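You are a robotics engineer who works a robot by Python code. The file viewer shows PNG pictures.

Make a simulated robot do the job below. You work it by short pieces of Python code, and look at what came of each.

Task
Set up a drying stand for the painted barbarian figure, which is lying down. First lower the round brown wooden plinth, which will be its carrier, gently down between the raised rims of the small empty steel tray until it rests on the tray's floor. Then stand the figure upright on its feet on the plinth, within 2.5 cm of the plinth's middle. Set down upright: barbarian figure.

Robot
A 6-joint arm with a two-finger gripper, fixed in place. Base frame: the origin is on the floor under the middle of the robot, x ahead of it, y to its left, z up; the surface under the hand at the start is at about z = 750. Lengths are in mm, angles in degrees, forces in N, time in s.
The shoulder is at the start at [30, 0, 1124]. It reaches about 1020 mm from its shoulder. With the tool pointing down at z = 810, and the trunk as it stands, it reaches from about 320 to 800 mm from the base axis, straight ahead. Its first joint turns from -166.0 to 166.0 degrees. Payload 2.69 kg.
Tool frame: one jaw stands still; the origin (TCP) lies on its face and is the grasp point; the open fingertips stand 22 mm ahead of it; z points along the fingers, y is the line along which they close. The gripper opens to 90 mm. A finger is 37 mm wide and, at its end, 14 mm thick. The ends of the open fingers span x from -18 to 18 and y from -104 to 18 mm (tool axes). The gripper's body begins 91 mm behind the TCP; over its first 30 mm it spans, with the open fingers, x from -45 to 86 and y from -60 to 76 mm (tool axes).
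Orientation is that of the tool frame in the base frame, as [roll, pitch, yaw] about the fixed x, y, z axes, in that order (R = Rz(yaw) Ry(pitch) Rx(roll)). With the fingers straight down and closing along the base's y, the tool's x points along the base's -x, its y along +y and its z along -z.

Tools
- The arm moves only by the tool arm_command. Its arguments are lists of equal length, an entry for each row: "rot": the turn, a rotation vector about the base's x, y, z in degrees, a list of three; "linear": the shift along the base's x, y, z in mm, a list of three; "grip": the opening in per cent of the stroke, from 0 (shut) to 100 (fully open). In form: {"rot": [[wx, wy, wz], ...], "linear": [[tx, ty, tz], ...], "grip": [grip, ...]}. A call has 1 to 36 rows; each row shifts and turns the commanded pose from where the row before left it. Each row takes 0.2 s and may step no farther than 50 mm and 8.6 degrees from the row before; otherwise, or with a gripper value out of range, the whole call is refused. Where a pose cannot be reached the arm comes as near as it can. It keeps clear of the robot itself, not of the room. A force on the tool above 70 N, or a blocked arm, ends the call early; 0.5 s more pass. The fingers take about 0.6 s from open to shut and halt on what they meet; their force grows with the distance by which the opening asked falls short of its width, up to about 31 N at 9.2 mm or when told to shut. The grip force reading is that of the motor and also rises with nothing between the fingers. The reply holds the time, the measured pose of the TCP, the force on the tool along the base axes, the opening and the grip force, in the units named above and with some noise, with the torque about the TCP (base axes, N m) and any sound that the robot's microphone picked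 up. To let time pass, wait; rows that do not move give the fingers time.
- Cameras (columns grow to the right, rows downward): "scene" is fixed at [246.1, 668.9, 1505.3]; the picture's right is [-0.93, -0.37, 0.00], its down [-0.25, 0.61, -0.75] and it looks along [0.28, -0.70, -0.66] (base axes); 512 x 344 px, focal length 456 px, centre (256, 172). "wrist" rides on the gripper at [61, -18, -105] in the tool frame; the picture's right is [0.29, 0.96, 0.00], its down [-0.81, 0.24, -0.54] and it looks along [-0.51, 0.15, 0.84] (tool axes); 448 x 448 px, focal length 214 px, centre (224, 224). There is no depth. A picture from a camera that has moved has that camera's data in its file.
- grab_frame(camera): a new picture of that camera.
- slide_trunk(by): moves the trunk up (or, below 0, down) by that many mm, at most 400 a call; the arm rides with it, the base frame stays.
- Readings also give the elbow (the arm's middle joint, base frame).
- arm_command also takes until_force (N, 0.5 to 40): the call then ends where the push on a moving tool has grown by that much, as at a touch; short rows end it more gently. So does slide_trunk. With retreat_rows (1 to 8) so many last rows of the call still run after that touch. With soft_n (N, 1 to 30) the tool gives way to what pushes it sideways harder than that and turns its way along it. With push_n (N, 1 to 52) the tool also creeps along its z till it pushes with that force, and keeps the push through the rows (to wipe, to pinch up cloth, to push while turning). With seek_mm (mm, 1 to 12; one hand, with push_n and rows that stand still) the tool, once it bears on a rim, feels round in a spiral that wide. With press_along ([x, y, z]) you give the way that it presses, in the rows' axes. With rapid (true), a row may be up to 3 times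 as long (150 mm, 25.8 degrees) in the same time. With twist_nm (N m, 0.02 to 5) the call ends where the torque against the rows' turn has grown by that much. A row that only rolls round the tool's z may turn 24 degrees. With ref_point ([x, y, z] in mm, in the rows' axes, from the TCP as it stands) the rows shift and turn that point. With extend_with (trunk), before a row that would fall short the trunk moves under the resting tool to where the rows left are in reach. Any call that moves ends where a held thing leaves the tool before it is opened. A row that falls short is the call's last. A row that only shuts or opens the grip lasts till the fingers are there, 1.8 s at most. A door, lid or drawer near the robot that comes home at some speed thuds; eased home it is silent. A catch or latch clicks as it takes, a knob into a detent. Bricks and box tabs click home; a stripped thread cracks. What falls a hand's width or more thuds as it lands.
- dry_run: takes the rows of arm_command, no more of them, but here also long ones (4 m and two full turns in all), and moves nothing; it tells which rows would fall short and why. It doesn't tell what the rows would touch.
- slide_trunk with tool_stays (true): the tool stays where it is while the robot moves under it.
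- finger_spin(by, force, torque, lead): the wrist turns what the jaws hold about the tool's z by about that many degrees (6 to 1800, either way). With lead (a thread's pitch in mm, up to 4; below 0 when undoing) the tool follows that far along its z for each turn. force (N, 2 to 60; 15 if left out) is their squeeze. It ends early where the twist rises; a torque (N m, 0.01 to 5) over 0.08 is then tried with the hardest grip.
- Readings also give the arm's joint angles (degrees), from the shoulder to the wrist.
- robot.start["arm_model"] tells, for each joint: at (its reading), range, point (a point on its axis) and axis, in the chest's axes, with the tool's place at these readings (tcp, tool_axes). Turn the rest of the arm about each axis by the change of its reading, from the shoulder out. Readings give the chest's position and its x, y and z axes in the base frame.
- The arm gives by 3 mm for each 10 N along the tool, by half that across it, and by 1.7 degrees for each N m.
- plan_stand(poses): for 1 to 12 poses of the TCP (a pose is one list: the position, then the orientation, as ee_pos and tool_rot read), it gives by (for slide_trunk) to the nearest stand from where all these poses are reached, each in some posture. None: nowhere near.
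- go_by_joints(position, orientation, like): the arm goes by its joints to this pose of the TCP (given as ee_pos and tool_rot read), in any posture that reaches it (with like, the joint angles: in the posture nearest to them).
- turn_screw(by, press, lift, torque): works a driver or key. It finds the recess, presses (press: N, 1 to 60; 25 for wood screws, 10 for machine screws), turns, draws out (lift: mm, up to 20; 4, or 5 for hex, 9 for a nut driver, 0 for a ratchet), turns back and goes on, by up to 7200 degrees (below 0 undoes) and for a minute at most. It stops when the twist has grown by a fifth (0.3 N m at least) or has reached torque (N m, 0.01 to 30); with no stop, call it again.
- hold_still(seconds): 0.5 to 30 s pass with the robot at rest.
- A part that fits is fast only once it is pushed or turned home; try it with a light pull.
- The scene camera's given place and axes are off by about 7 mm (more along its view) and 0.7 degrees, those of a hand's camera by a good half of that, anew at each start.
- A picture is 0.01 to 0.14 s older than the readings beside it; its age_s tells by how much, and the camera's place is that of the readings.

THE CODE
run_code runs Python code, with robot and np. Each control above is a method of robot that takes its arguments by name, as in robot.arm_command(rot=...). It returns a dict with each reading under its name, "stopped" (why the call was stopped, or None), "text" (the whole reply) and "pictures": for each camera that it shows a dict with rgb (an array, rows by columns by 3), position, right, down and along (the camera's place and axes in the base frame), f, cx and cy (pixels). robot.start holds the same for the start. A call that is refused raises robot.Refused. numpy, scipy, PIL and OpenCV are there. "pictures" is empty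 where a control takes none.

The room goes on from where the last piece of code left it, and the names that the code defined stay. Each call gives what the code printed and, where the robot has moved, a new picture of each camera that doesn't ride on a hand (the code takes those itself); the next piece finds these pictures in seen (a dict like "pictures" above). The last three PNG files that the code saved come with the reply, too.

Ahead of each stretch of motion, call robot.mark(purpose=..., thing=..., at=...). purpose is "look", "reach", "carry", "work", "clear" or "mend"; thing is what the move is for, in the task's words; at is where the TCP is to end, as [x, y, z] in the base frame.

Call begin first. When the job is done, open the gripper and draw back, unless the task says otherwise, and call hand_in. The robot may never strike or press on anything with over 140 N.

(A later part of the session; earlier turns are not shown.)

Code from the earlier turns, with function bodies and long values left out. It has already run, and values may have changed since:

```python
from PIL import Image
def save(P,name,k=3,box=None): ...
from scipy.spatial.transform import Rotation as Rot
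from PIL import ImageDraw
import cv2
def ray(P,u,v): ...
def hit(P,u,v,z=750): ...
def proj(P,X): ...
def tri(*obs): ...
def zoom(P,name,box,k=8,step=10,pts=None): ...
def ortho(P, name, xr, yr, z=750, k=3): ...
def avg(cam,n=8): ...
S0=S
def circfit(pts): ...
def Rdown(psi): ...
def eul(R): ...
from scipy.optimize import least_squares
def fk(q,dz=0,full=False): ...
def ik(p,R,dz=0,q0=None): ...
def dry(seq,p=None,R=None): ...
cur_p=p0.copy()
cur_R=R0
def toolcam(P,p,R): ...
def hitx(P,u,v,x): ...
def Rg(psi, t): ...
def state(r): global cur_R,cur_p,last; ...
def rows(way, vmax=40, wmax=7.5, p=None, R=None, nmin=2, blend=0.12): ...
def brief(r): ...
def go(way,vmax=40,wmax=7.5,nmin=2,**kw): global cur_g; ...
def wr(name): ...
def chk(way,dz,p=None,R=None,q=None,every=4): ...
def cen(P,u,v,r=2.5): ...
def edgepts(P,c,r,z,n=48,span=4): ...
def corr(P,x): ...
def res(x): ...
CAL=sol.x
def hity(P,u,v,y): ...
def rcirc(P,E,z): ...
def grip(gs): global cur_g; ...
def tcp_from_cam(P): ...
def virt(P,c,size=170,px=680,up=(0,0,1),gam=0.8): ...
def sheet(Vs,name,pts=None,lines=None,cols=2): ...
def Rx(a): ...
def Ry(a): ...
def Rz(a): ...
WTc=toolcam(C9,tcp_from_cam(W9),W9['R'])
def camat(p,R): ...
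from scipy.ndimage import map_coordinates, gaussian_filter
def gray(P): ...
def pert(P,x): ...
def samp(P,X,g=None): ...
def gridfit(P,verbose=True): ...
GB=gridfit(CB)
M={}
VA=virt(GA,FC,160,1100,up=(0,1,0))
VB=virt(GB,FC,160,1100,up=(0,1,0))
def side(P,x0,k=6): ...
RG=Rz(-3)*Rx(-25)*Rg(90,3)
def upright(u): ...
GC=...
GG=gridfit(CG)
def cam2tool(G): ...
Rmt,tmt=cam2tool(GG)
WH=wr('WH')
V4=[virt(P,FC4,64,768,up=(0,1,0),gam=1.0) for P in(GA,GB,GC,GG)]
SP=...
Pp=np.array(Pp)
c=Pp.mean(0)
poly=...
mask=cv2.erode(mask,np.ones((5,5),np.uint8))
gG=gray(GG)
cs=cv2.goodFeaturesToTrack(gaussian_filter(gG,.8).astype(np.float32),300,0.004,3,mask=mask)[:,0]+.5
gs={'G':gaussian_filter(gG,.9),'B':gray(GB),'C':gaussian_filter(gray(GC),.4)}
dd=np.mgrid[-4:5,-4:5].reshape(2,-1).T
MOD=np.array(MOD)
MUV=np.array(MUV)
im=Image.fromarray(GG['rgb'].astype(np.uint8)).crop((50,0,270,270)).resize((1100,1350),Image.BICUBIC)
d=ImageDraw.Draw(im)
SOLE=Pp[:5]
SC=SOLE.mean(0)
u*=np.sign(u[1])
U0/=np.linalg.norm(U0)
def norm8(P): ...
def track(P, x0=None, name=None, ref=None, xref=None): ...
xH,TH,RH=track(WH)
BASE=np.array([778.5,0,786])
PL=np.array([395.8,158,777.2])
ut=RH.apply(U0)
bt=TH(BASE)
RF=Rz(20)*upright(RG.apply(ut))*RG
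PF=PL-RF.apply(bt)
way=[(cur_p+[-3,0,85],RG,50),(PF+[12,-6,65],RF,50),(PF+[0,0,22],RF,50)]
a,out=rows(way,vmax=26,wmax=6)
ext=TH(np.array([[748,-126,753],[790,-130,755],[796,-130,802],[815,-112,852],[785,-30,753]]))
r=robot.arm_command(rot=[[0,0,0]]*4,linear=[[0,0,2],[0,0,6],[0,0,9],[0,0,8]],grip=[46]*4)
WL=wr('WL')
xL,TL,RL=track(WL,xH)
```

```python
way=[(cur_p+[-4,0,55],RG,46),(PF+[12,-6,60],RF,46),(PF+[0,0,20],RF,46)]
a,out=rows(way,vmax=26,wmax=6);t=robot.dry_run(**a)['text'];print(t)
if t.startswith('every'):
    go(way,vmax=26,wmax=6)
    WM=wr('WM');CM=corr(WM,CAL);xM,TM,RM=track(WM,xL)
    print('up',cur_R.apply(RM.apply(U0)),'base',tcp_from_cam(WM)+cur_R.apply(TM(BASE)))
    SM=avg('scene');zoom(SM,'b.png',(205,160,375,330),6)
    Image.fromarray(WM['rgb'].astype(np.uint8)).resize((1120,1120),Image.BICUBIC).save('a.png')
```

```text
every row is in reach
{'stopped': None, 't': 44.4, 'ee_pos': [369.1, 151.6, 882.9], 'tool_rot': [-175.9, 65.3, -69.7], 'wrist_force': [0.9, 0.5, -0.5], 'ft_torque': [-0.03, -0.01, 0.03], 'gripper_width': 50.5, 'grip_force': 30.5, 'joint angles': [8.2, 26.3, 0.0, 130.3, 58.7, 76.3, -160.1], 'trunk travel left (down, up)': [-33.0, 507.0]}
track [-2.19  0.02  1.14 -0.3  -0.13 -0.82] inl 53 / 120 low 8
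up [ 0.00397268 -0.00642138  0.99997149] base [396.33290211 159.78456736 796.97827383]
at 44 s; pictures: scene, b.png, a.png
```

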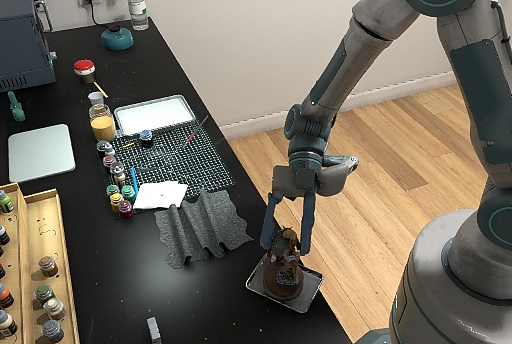

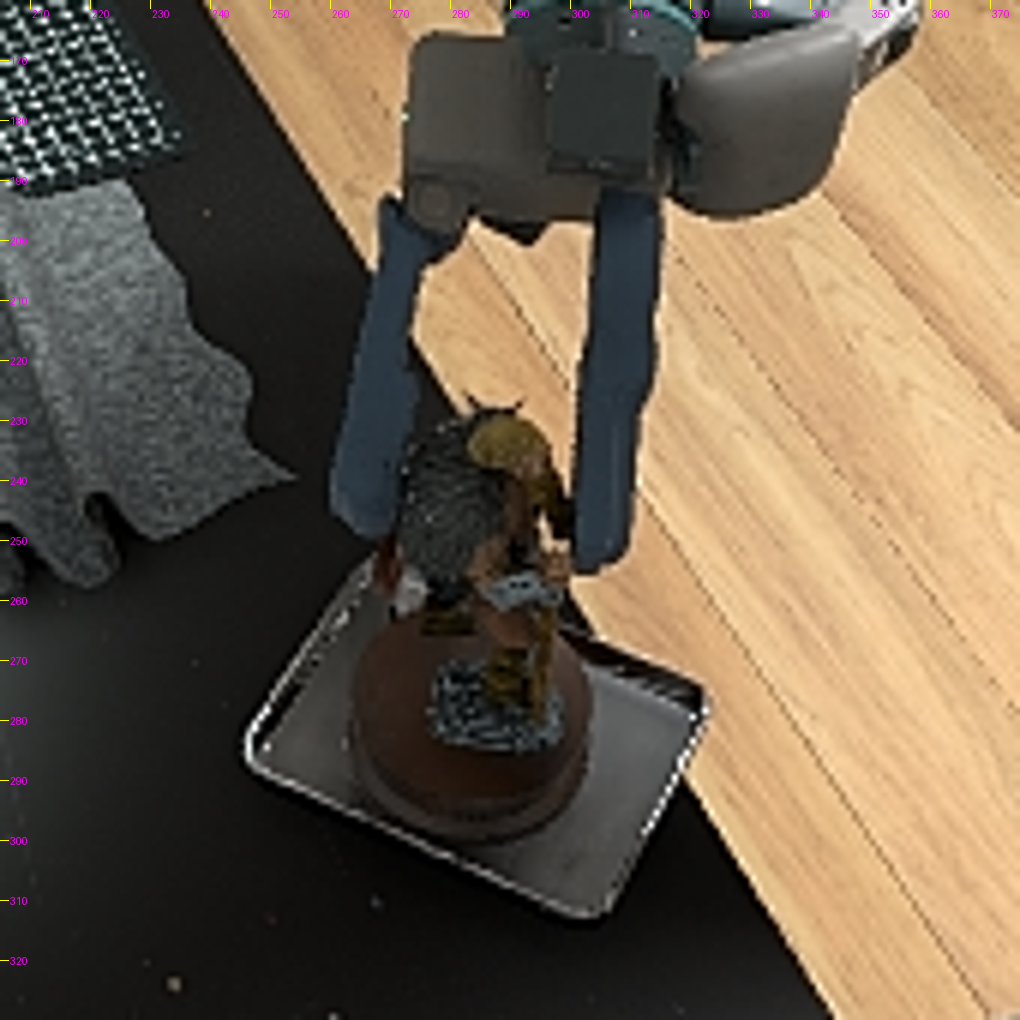

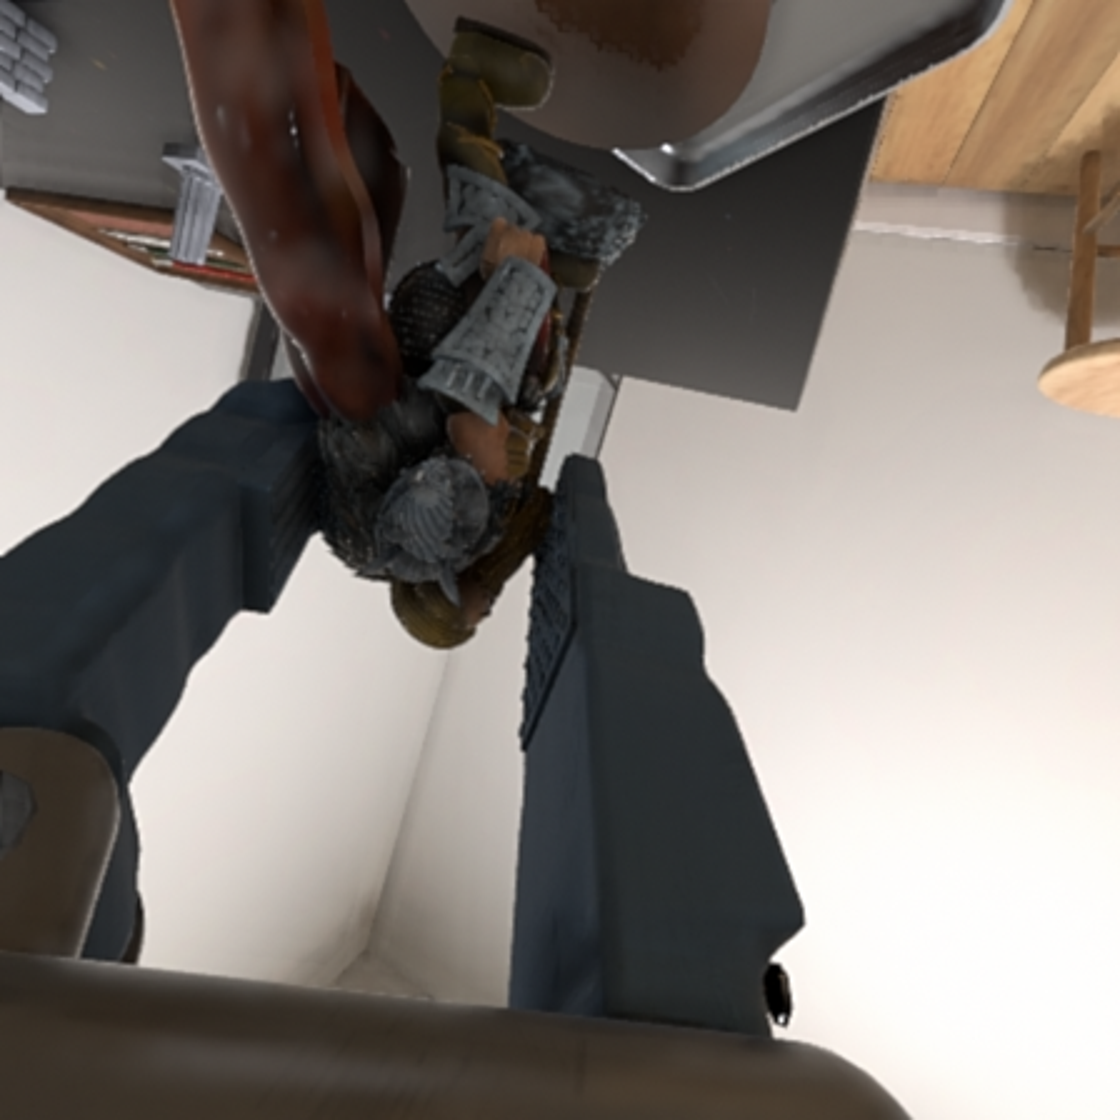

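```python
CSM=corr(SM,CAL);pM=tcp_from_cam(WM)
w=lambda X:pM+cur_R.apply(TL(X))
rimw=[(405,2),(440,55),(520,120),(570,142),(620,148),(680,135),(730,105),(758,55),(768,5)]
Xr=np.array([hit(CM,u/2.5,v/2.5,777.2) for u,v in rimw]);print(circfit(Xr))
s=least_squares(lambda x:[np.linalg.norm(hit(CM,u/2.5,v/2.5,x[2])[:2]-x[:2])-38.6 for u,v in rimw],[396,158,777]);print(s.x,s.fun.round(1))
print(w(SOLE).round(1),w(BASE))
circ=[PL+38.7*np.array([np.cos(t),np.sin(t),0]) for t in np.linspace(0,2*np.pi,40)]
V=virt(CSM,PL+[0,0,45],170,900,gam=.6);sheet([V],'a.png',pts=list(w(SOLE))+[w(M['headtop']),w(M['spike']),w(BASE)],lines=[circ])
rk=[(432,668),(430,725),(470,745),(555,752),(562,715)]
print([(hit(CSM,205+x/6,160+y/6,797)-PL)[:2].round() for x,y in rk])
```

```text
(array([398.2, 158.8]), np.float64(39.1), 0.53)
[398.52718877 157.1740478  778.47900519] [-0.7  0.3  0.4  0.6 -0.3 -1.   0.2  0.1  0.3]
[[403.9 144.5 796.7]
 [415.9 149.1 796.7]
 [362.1 173.  796.7]
 [380.2 167.8 797.2]
 [392.3 171.  796.9]] [396.32370702 159.88312665 796.82096189]
[array([12.,  8.]), array([ 5., 28.]), array([-8., 31.]), array([-33.,  23.]), array([-31.,   9.])]
at 44 s; pictures: a.png
```

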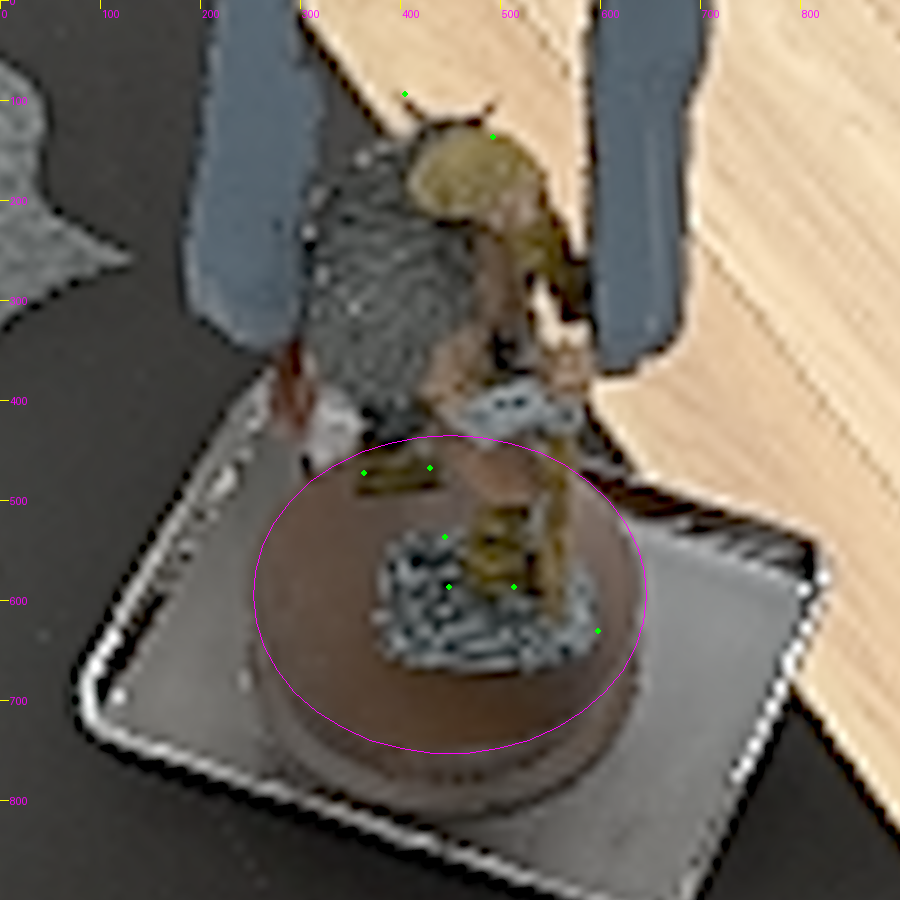

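```python
dz=[3,4,3.5,2.5,2,1.5,1,1,.8,.8,.8,.8,.8,.8,.8,.8]
lin=[[0.7 if i<3 else 0,-0.7 if i<3 else 0,-d] for i,d in enumerate(dz)]
r=robot.arm_command(rot=[[0,0,0]]*len(lin),linear=lin,grip=[46]*len(lin),until_force=2.5);state(r);brief(r)
WN=wr('WN');CN=corr(WN,CAL);xN,TN,RN=track(WN,xL,ref=WM,xref=xL)
print('up',cur_R.apply(RN.apply(U0)),'base',tcp_from_cam(WN)+cur_R.apply(TN(BASE)))
SN=avg('scene');sheet([virt(corr(SN,CAL),PL+[0,0,45],170,900,gam=.6)],'b.png')
sheet([virt(CN,PL+[0,0,10],90,900,gam=.55)],'a.png')
```

```text
{'stopped': "stopped in row 12: the force on the tool changed by as much as was asked; the commanded pose now lies on the row's line, as far along as the tool got", 't': 47.2, 'ee_pos': [373.1, 148.3, 862.2], 'tool_rot': [-175.5, 65.3, -69.3], 'wrist_force': [0.9, 0.6, 0.9], 'ft_torque': [0.02, -0.06, -0.02], 'gripper_width': 50.5, 'grip_force': 30.6, 'joint angles': [8.6, 29.3, 0.0, 129.8, 59.0, 75.1, -162.6], 'trunk travel left (down, up)': [-33.0, 507.0]}
track [-2.05 -0.17  0.75 -0.57 -0.11 -0.93] inl 112 / 120 low 24
up [ 0.00202133 -0.00248714  0.99999486] base [399.45222747 156.98947418 778.07080919]
at 47 s; pictures: scene, b.png, a.png
```

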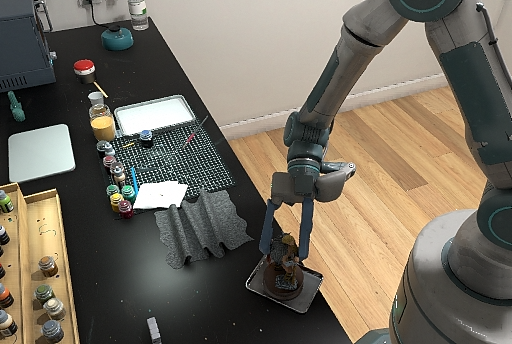

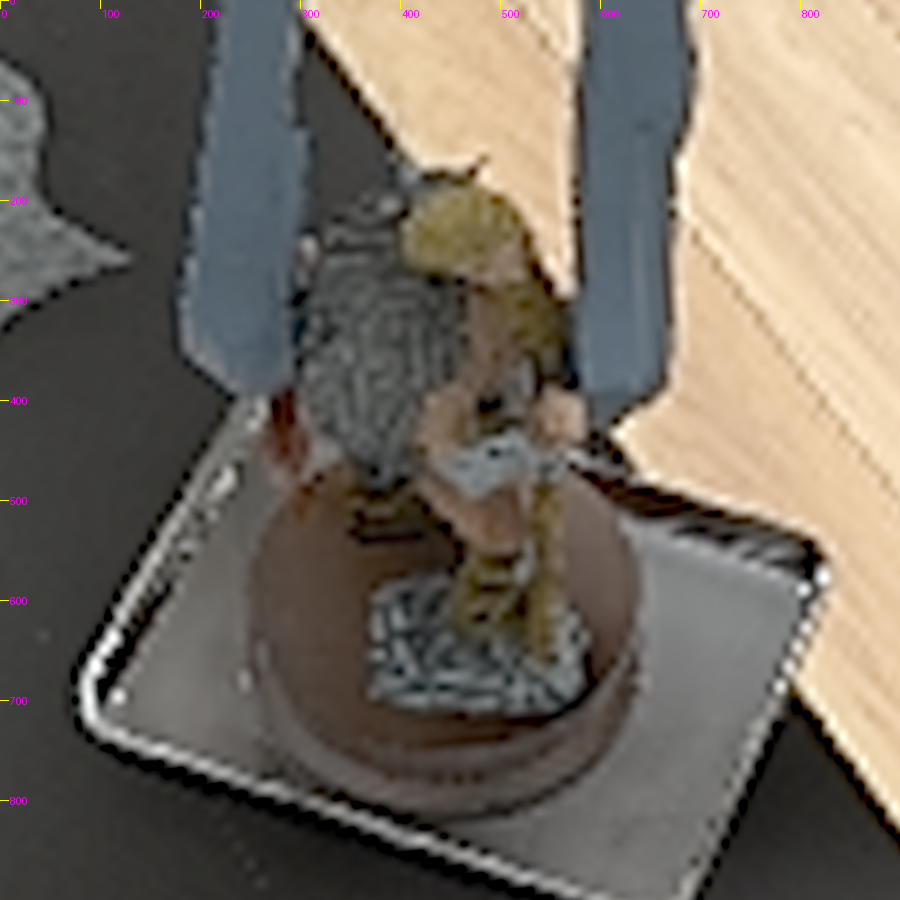

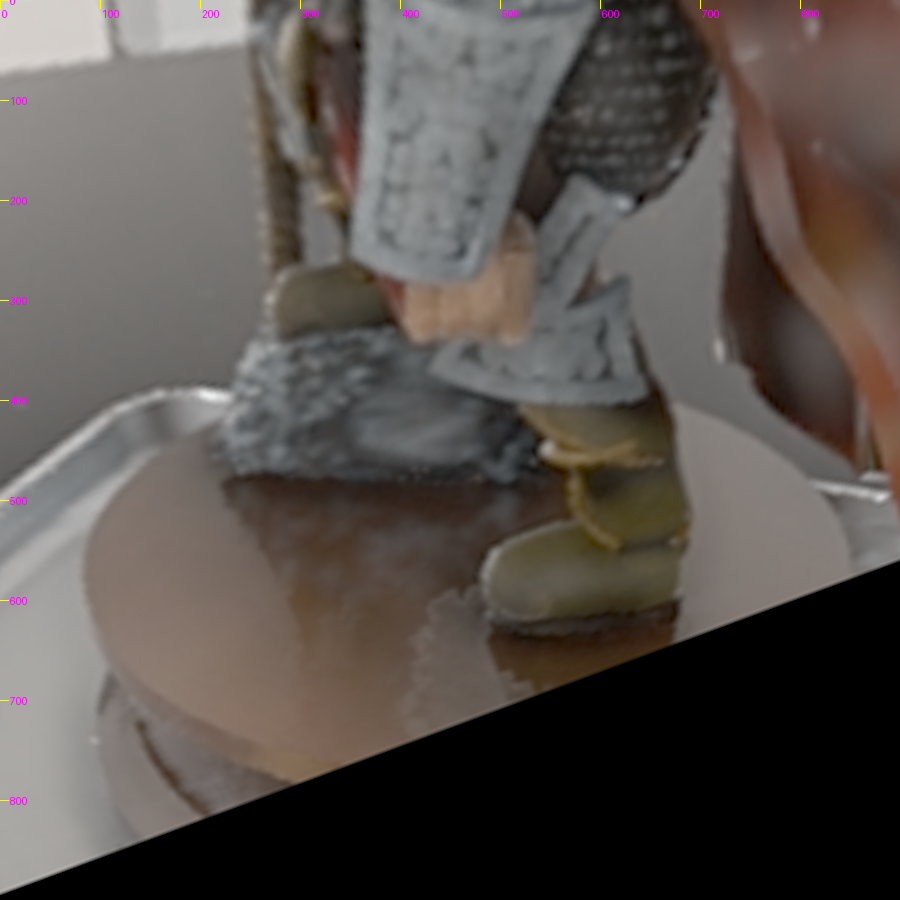

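```python
ey=RF.apply([0,1,0]);ey[2]=0;ey/=np.linalg.norm(ey);aF=RF.apply([0,0,1])
END=cur_p+9*ey-85*aF+[0,0,70]
robot.mark(purpose='clear',thing='barbarian figure',at=END.round(1).tolist())
lin=[(ey*k).tolist() for k in(0,0,0.6,1.0,1.2)]
r=robot.arm_command(rot=[[0,0,0]]*5,linear=lin,grip=[51,55,59,63,66.5]);state(r);brief(r);cur_g=66.5
WO=wr('WO');CO=corr(WO,CAL);xO,TO,RO=track(WO,xN+[3,0,0,0,0,0],ref=WN,xref=xN)
print('up',cur_R.apply(RO.apply(U0)),'base',tcp_from_cam(WO)+cur_R.apply(TO(BASE)))
SO=avg('scene');sheet([virt(corr(SO,CAL),PL+[0,0,45],170,900,gam=.6)],'b.png')
sheet([virt(CO,PL+[0,0,60],170,900,gam=.55)],'a.png')
```

```text
{'stopped': None, 't': 49.4, 'ee_pos': [370.5, 147.7, 862.4], 'tool_rot': [-176.0, 65.5, -69.7], 'wrist_force': [-0.1, -0.1, 0.4], 'ft_torque': [0.0, 0.0, -0.01], 'gripper_width': 60.0, 'grip_force': 0.1, 'joint angles': [8.8, 29.3, 0.0, 130.2, 58.8, 75.1, -162.7], 'trunk travel left (down, up)': [-33.0, 507.0]}
track [-0.82 -0.61  0.51 -0.51  0.26  1.19] inl 86 / 120 low 21
up [-0.02925883 -0.01367265  0.99947835] base [399.48040845 156.84203807 777.88823491]
at 49 s; pictures: scene, b.png, a.png
```

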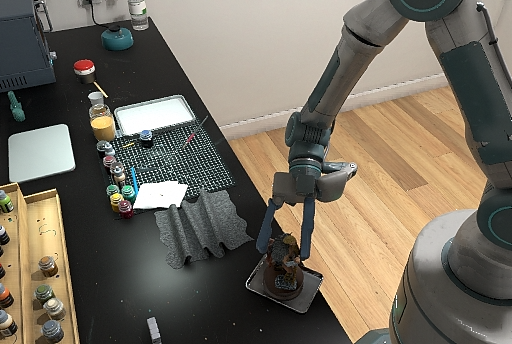

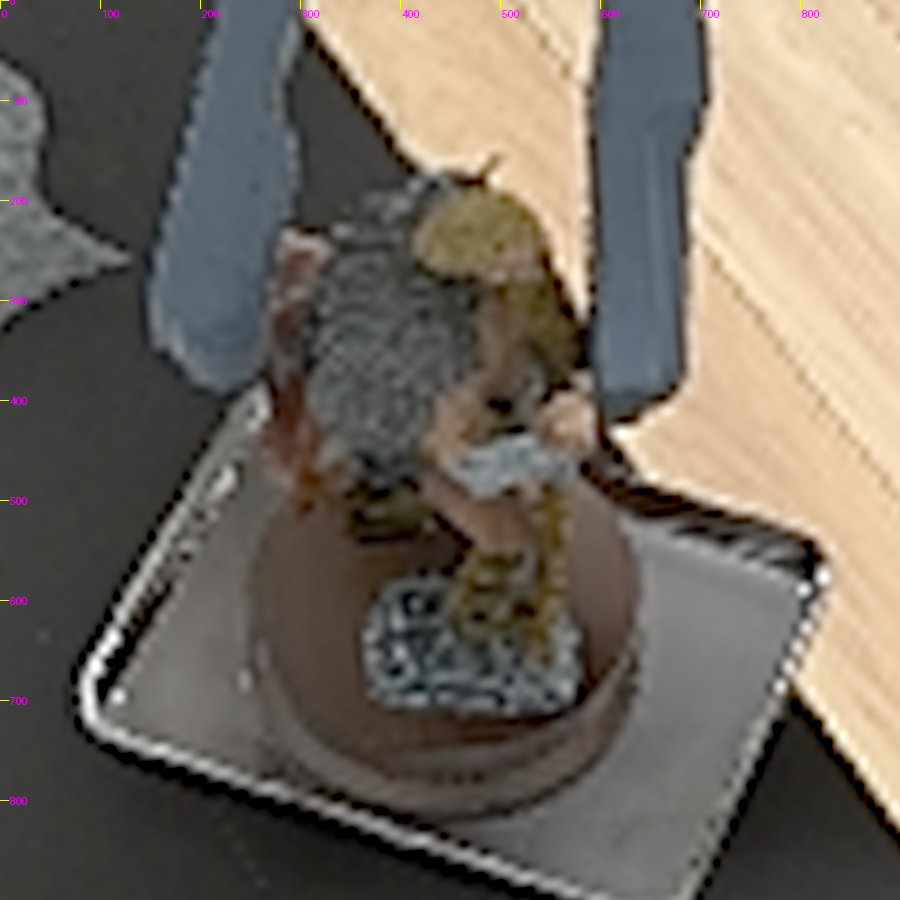

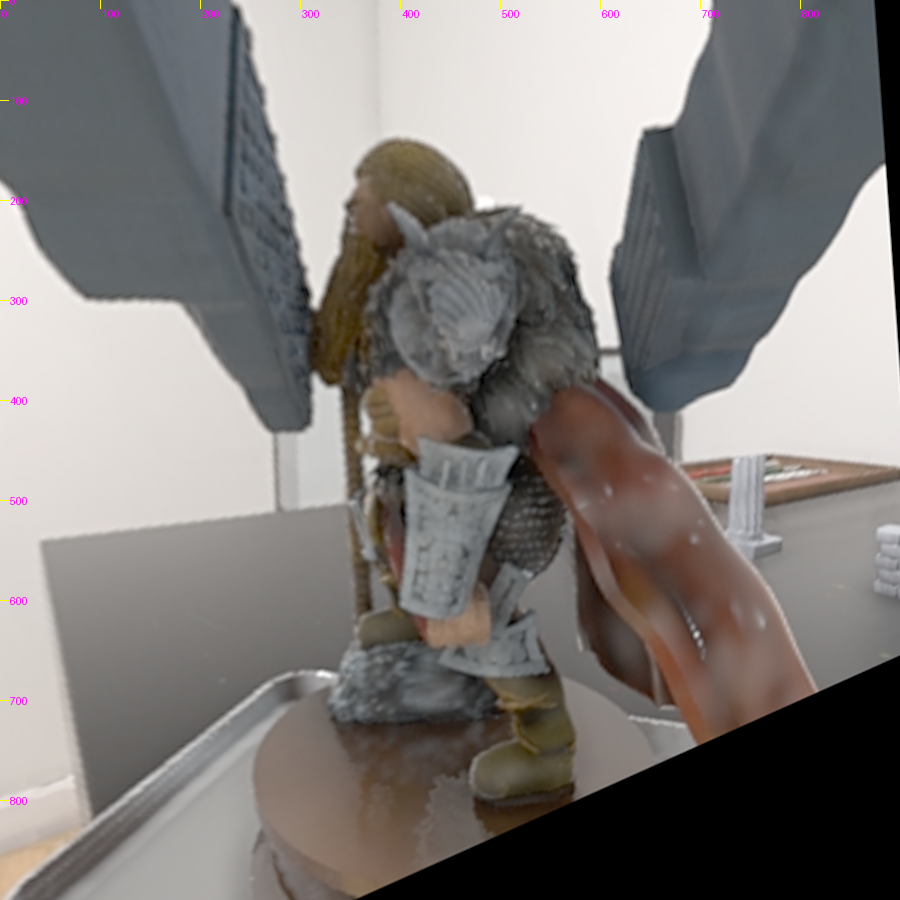

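```python
lin=[(ey*k).tolist() for k in(1,1.5,1.5)]
r=robot.arm_command(rot=[[0,0,0]]*3,linear=lin,grip=[71,75,78]);state(r);brief(r);cur_g=78
WP=wr('WP');CP=corr(WP,CAL);xP,TP,RP_=track(WP,xO+[4,0,0,0,0,0],ref=WO,xref=xO)
print('up',cur_R.apply(RP_.apply(U0)),'base',tcp_from_cam(WP)+cur_R.apply(TP(BASE)))
SP_=avg('scene');sheet([virt(corr(SP_,CAL),PL+[0,0,45],170,900,gam=.6)],'b.png')
sheet([virt(CP,PL+[0,0,60],170,900,gam=.55)],'a.png')
```

```text
{'stopped': None, 't': 50.6, 'ee_pos': [365.9, 146.9, 862.8], 'tool_rot': [-176.2, 65.3, -70.1], 'wrist_force': [-0.1, 0.6, 0.0], 'ft_torque': [0.0, 0.03, 0.01], 'gripper_width': 71.0, 'grip_force': 0.0, 'joint angles': [8.9, 29.1, 0.0, 130.7, 58.8, 75.0, -162.9], 'trunk travel left (down, up)': [-33.0, 507.0]}
track [ 2.58 -0.74  1.06 -0.55  0.11  1.29] inl 85 / 120 low 23
up [-0.03090094 -0.00984155  0.999474  ] base [401.7741295  155.52040206 776.94606557]
at 51 s; pictures: scene, b.png, a.png
```

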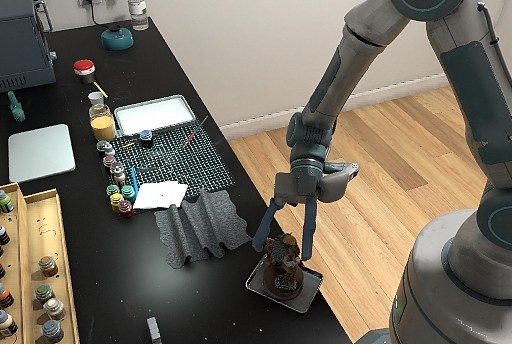

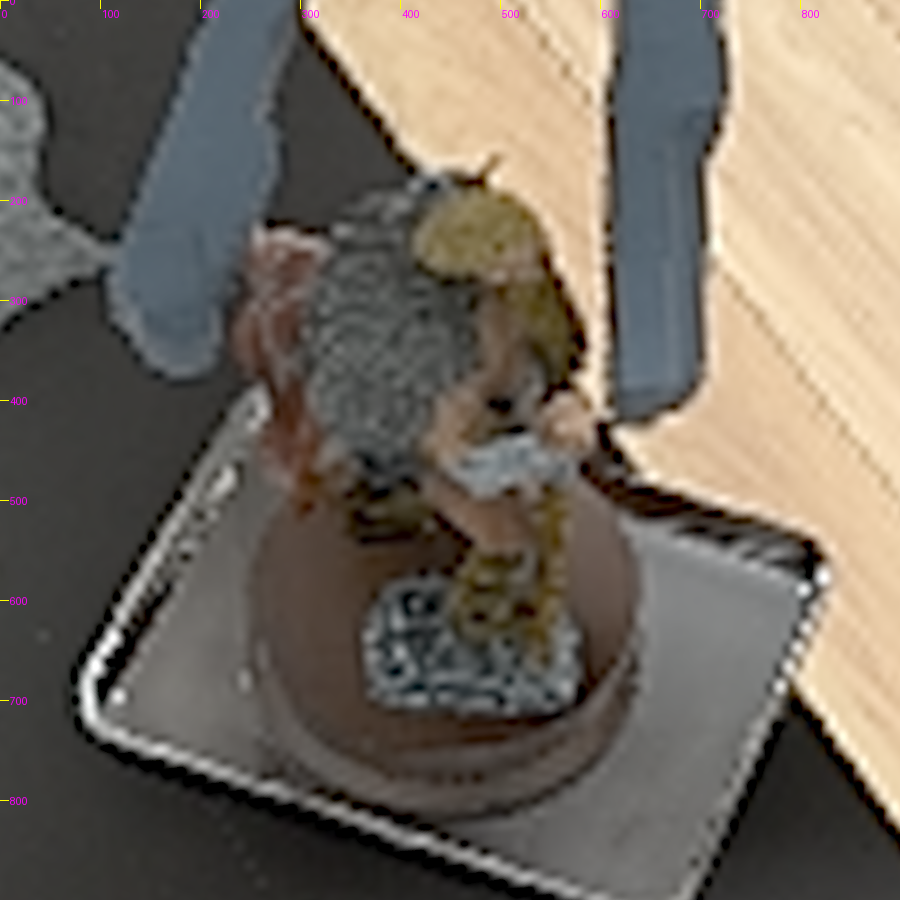

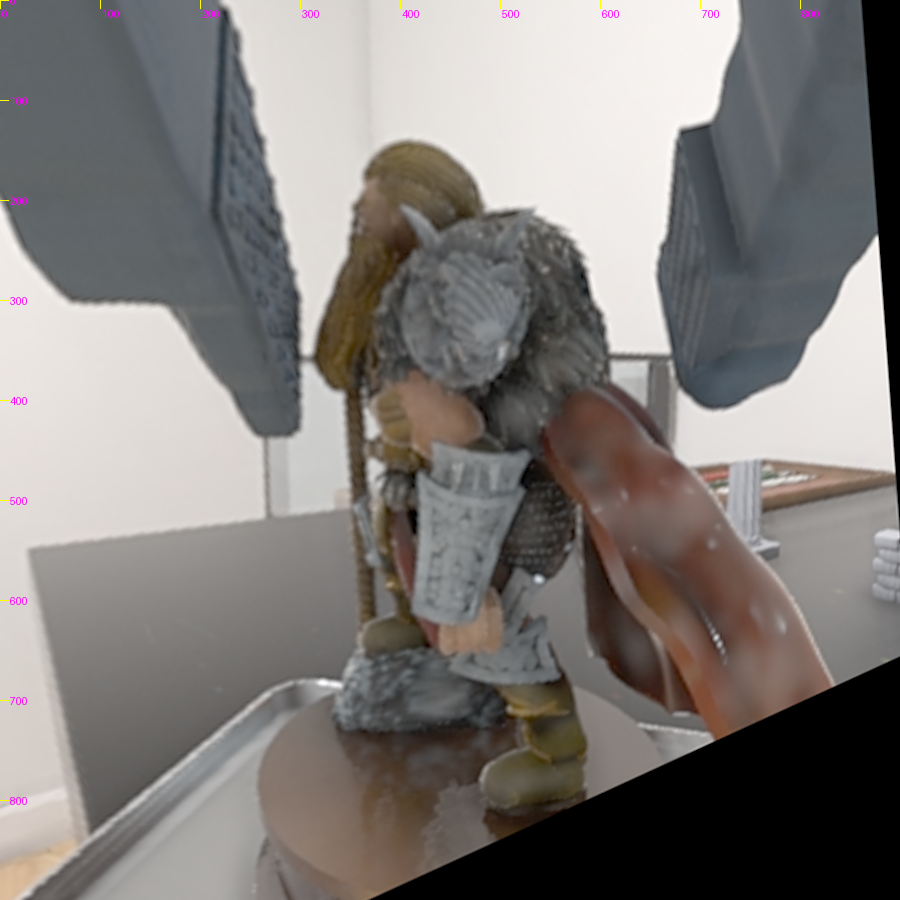

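```python
way=[(cur_p+4*ey-35*aF+[0,0,14],RF,100),(END,RF,100)]
a,out=rows(way,vmax=18);t=robot.dry_run(**a)['text'];print(t,END)
if t.startswith('every'):
    go(way,vmax=18)
    WQ=wr('WQ');CQ=corr(WQ,CAL);SQ=avg('scene');CSQ=corr(SQ,CAL)
    sheet([virt(CSQ,PL+[0,0,45],190,760,gam=.6),virt(CQ,PL+[0,0,60],190,760,gam=.55)],'a.png')
    im=Image.new('RGB',(1024,1376))
    for i,P in enumerate((S0,SQ)): im.paste(Image.fromarray(P['rgb'].astype(np.uint8)).resize((1024,688),Image.BICUBIC),(0,688*i))
    im.save('b.png')
    pO=tcp_from_cam(WO)
    for n,X in dict(feet=[773,-128.5,777],head=[782,-25,785],bbox=[785,-70,802]).items(): print(n,((pO+WO['R'].apply(TO(X)))[:2]-[397.5,158]).round(1))
```

```text
every row is in reach [385.40821743  71.48029117 967.89325967]
{'stopped': None, 't': 53.0, 'ee_pos': [384.7, 68.7, 966.2], 'tool_rot': [-176.4, 64.9, -70.2], 'wrist_force': [-0.3, 0.1, -0.7], 'ft_torque': [0.04, -0.03, -0.01], 'gripper_width': 90.1, 'grip_force': 0.0, 'joint angles': [18.4, 18.8, 0.0, 122.3, 48.5, 89.4, -150.5], 'trunk travel left (down, up)': [-33.0, 507.0]}
feet [-5.6  6.2]
head [-7.3 -3.1]
bbox [  5.1 -17.3]
at 53 s; pictures: scene, a.png, b.png
```

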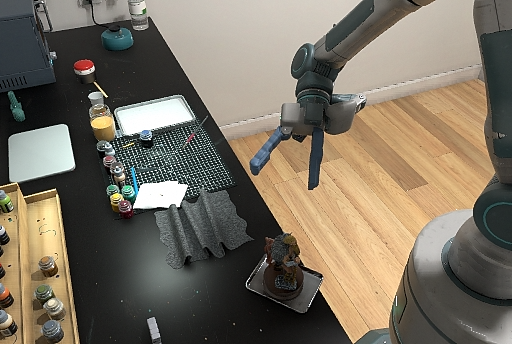

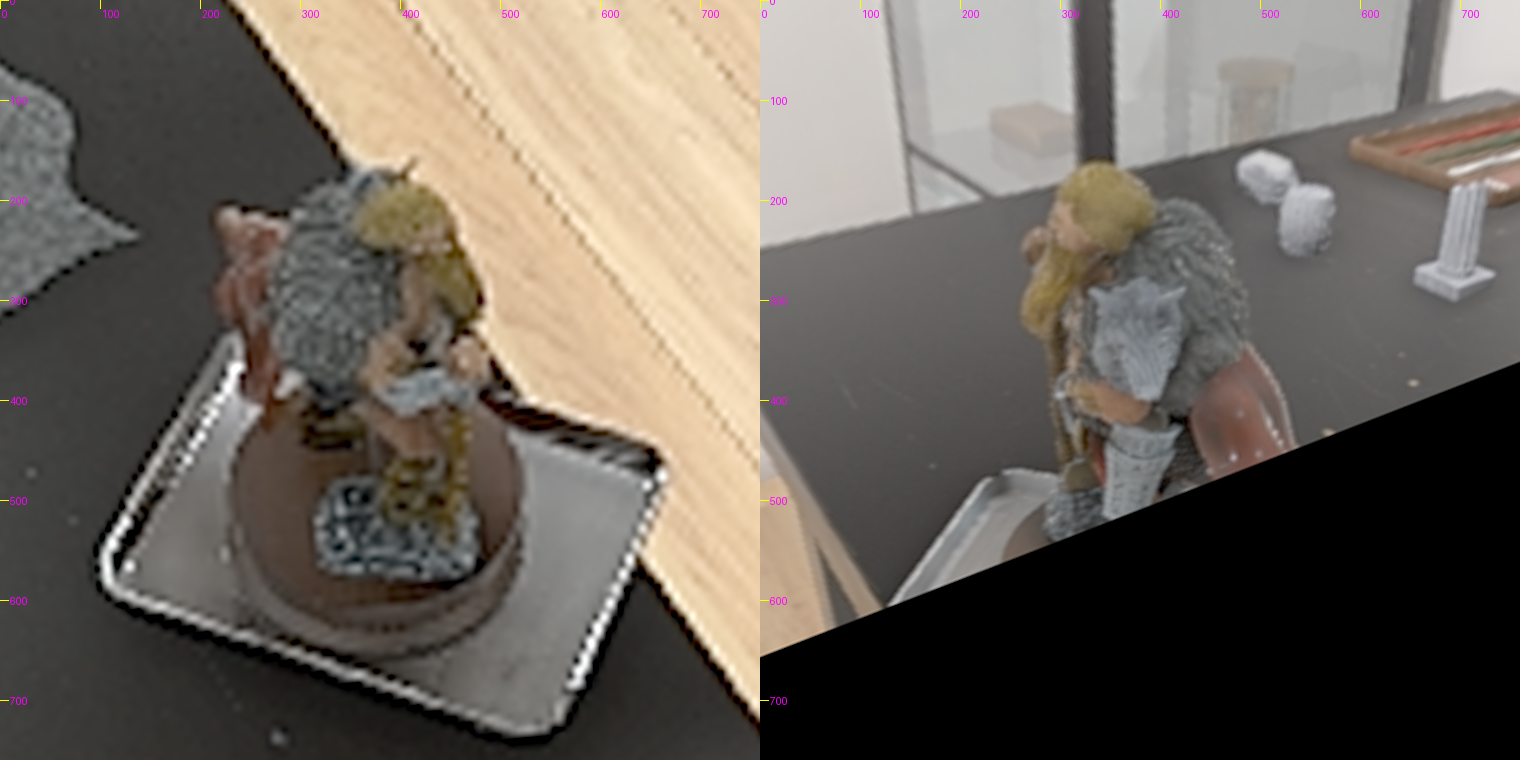

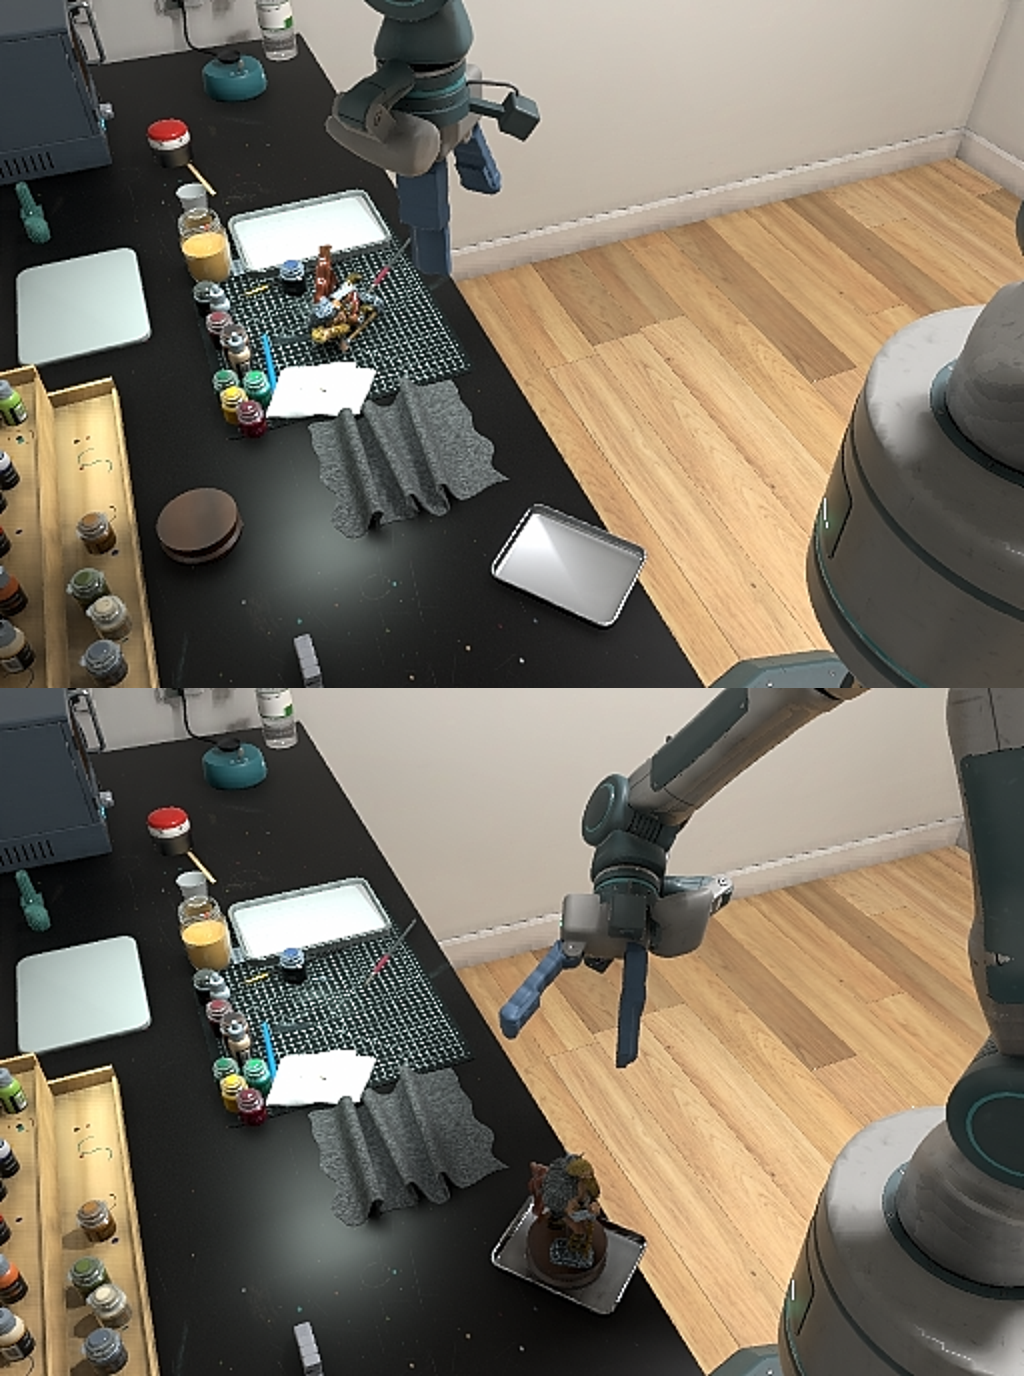

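Request:
hand_in()

```text
Handed in.
```

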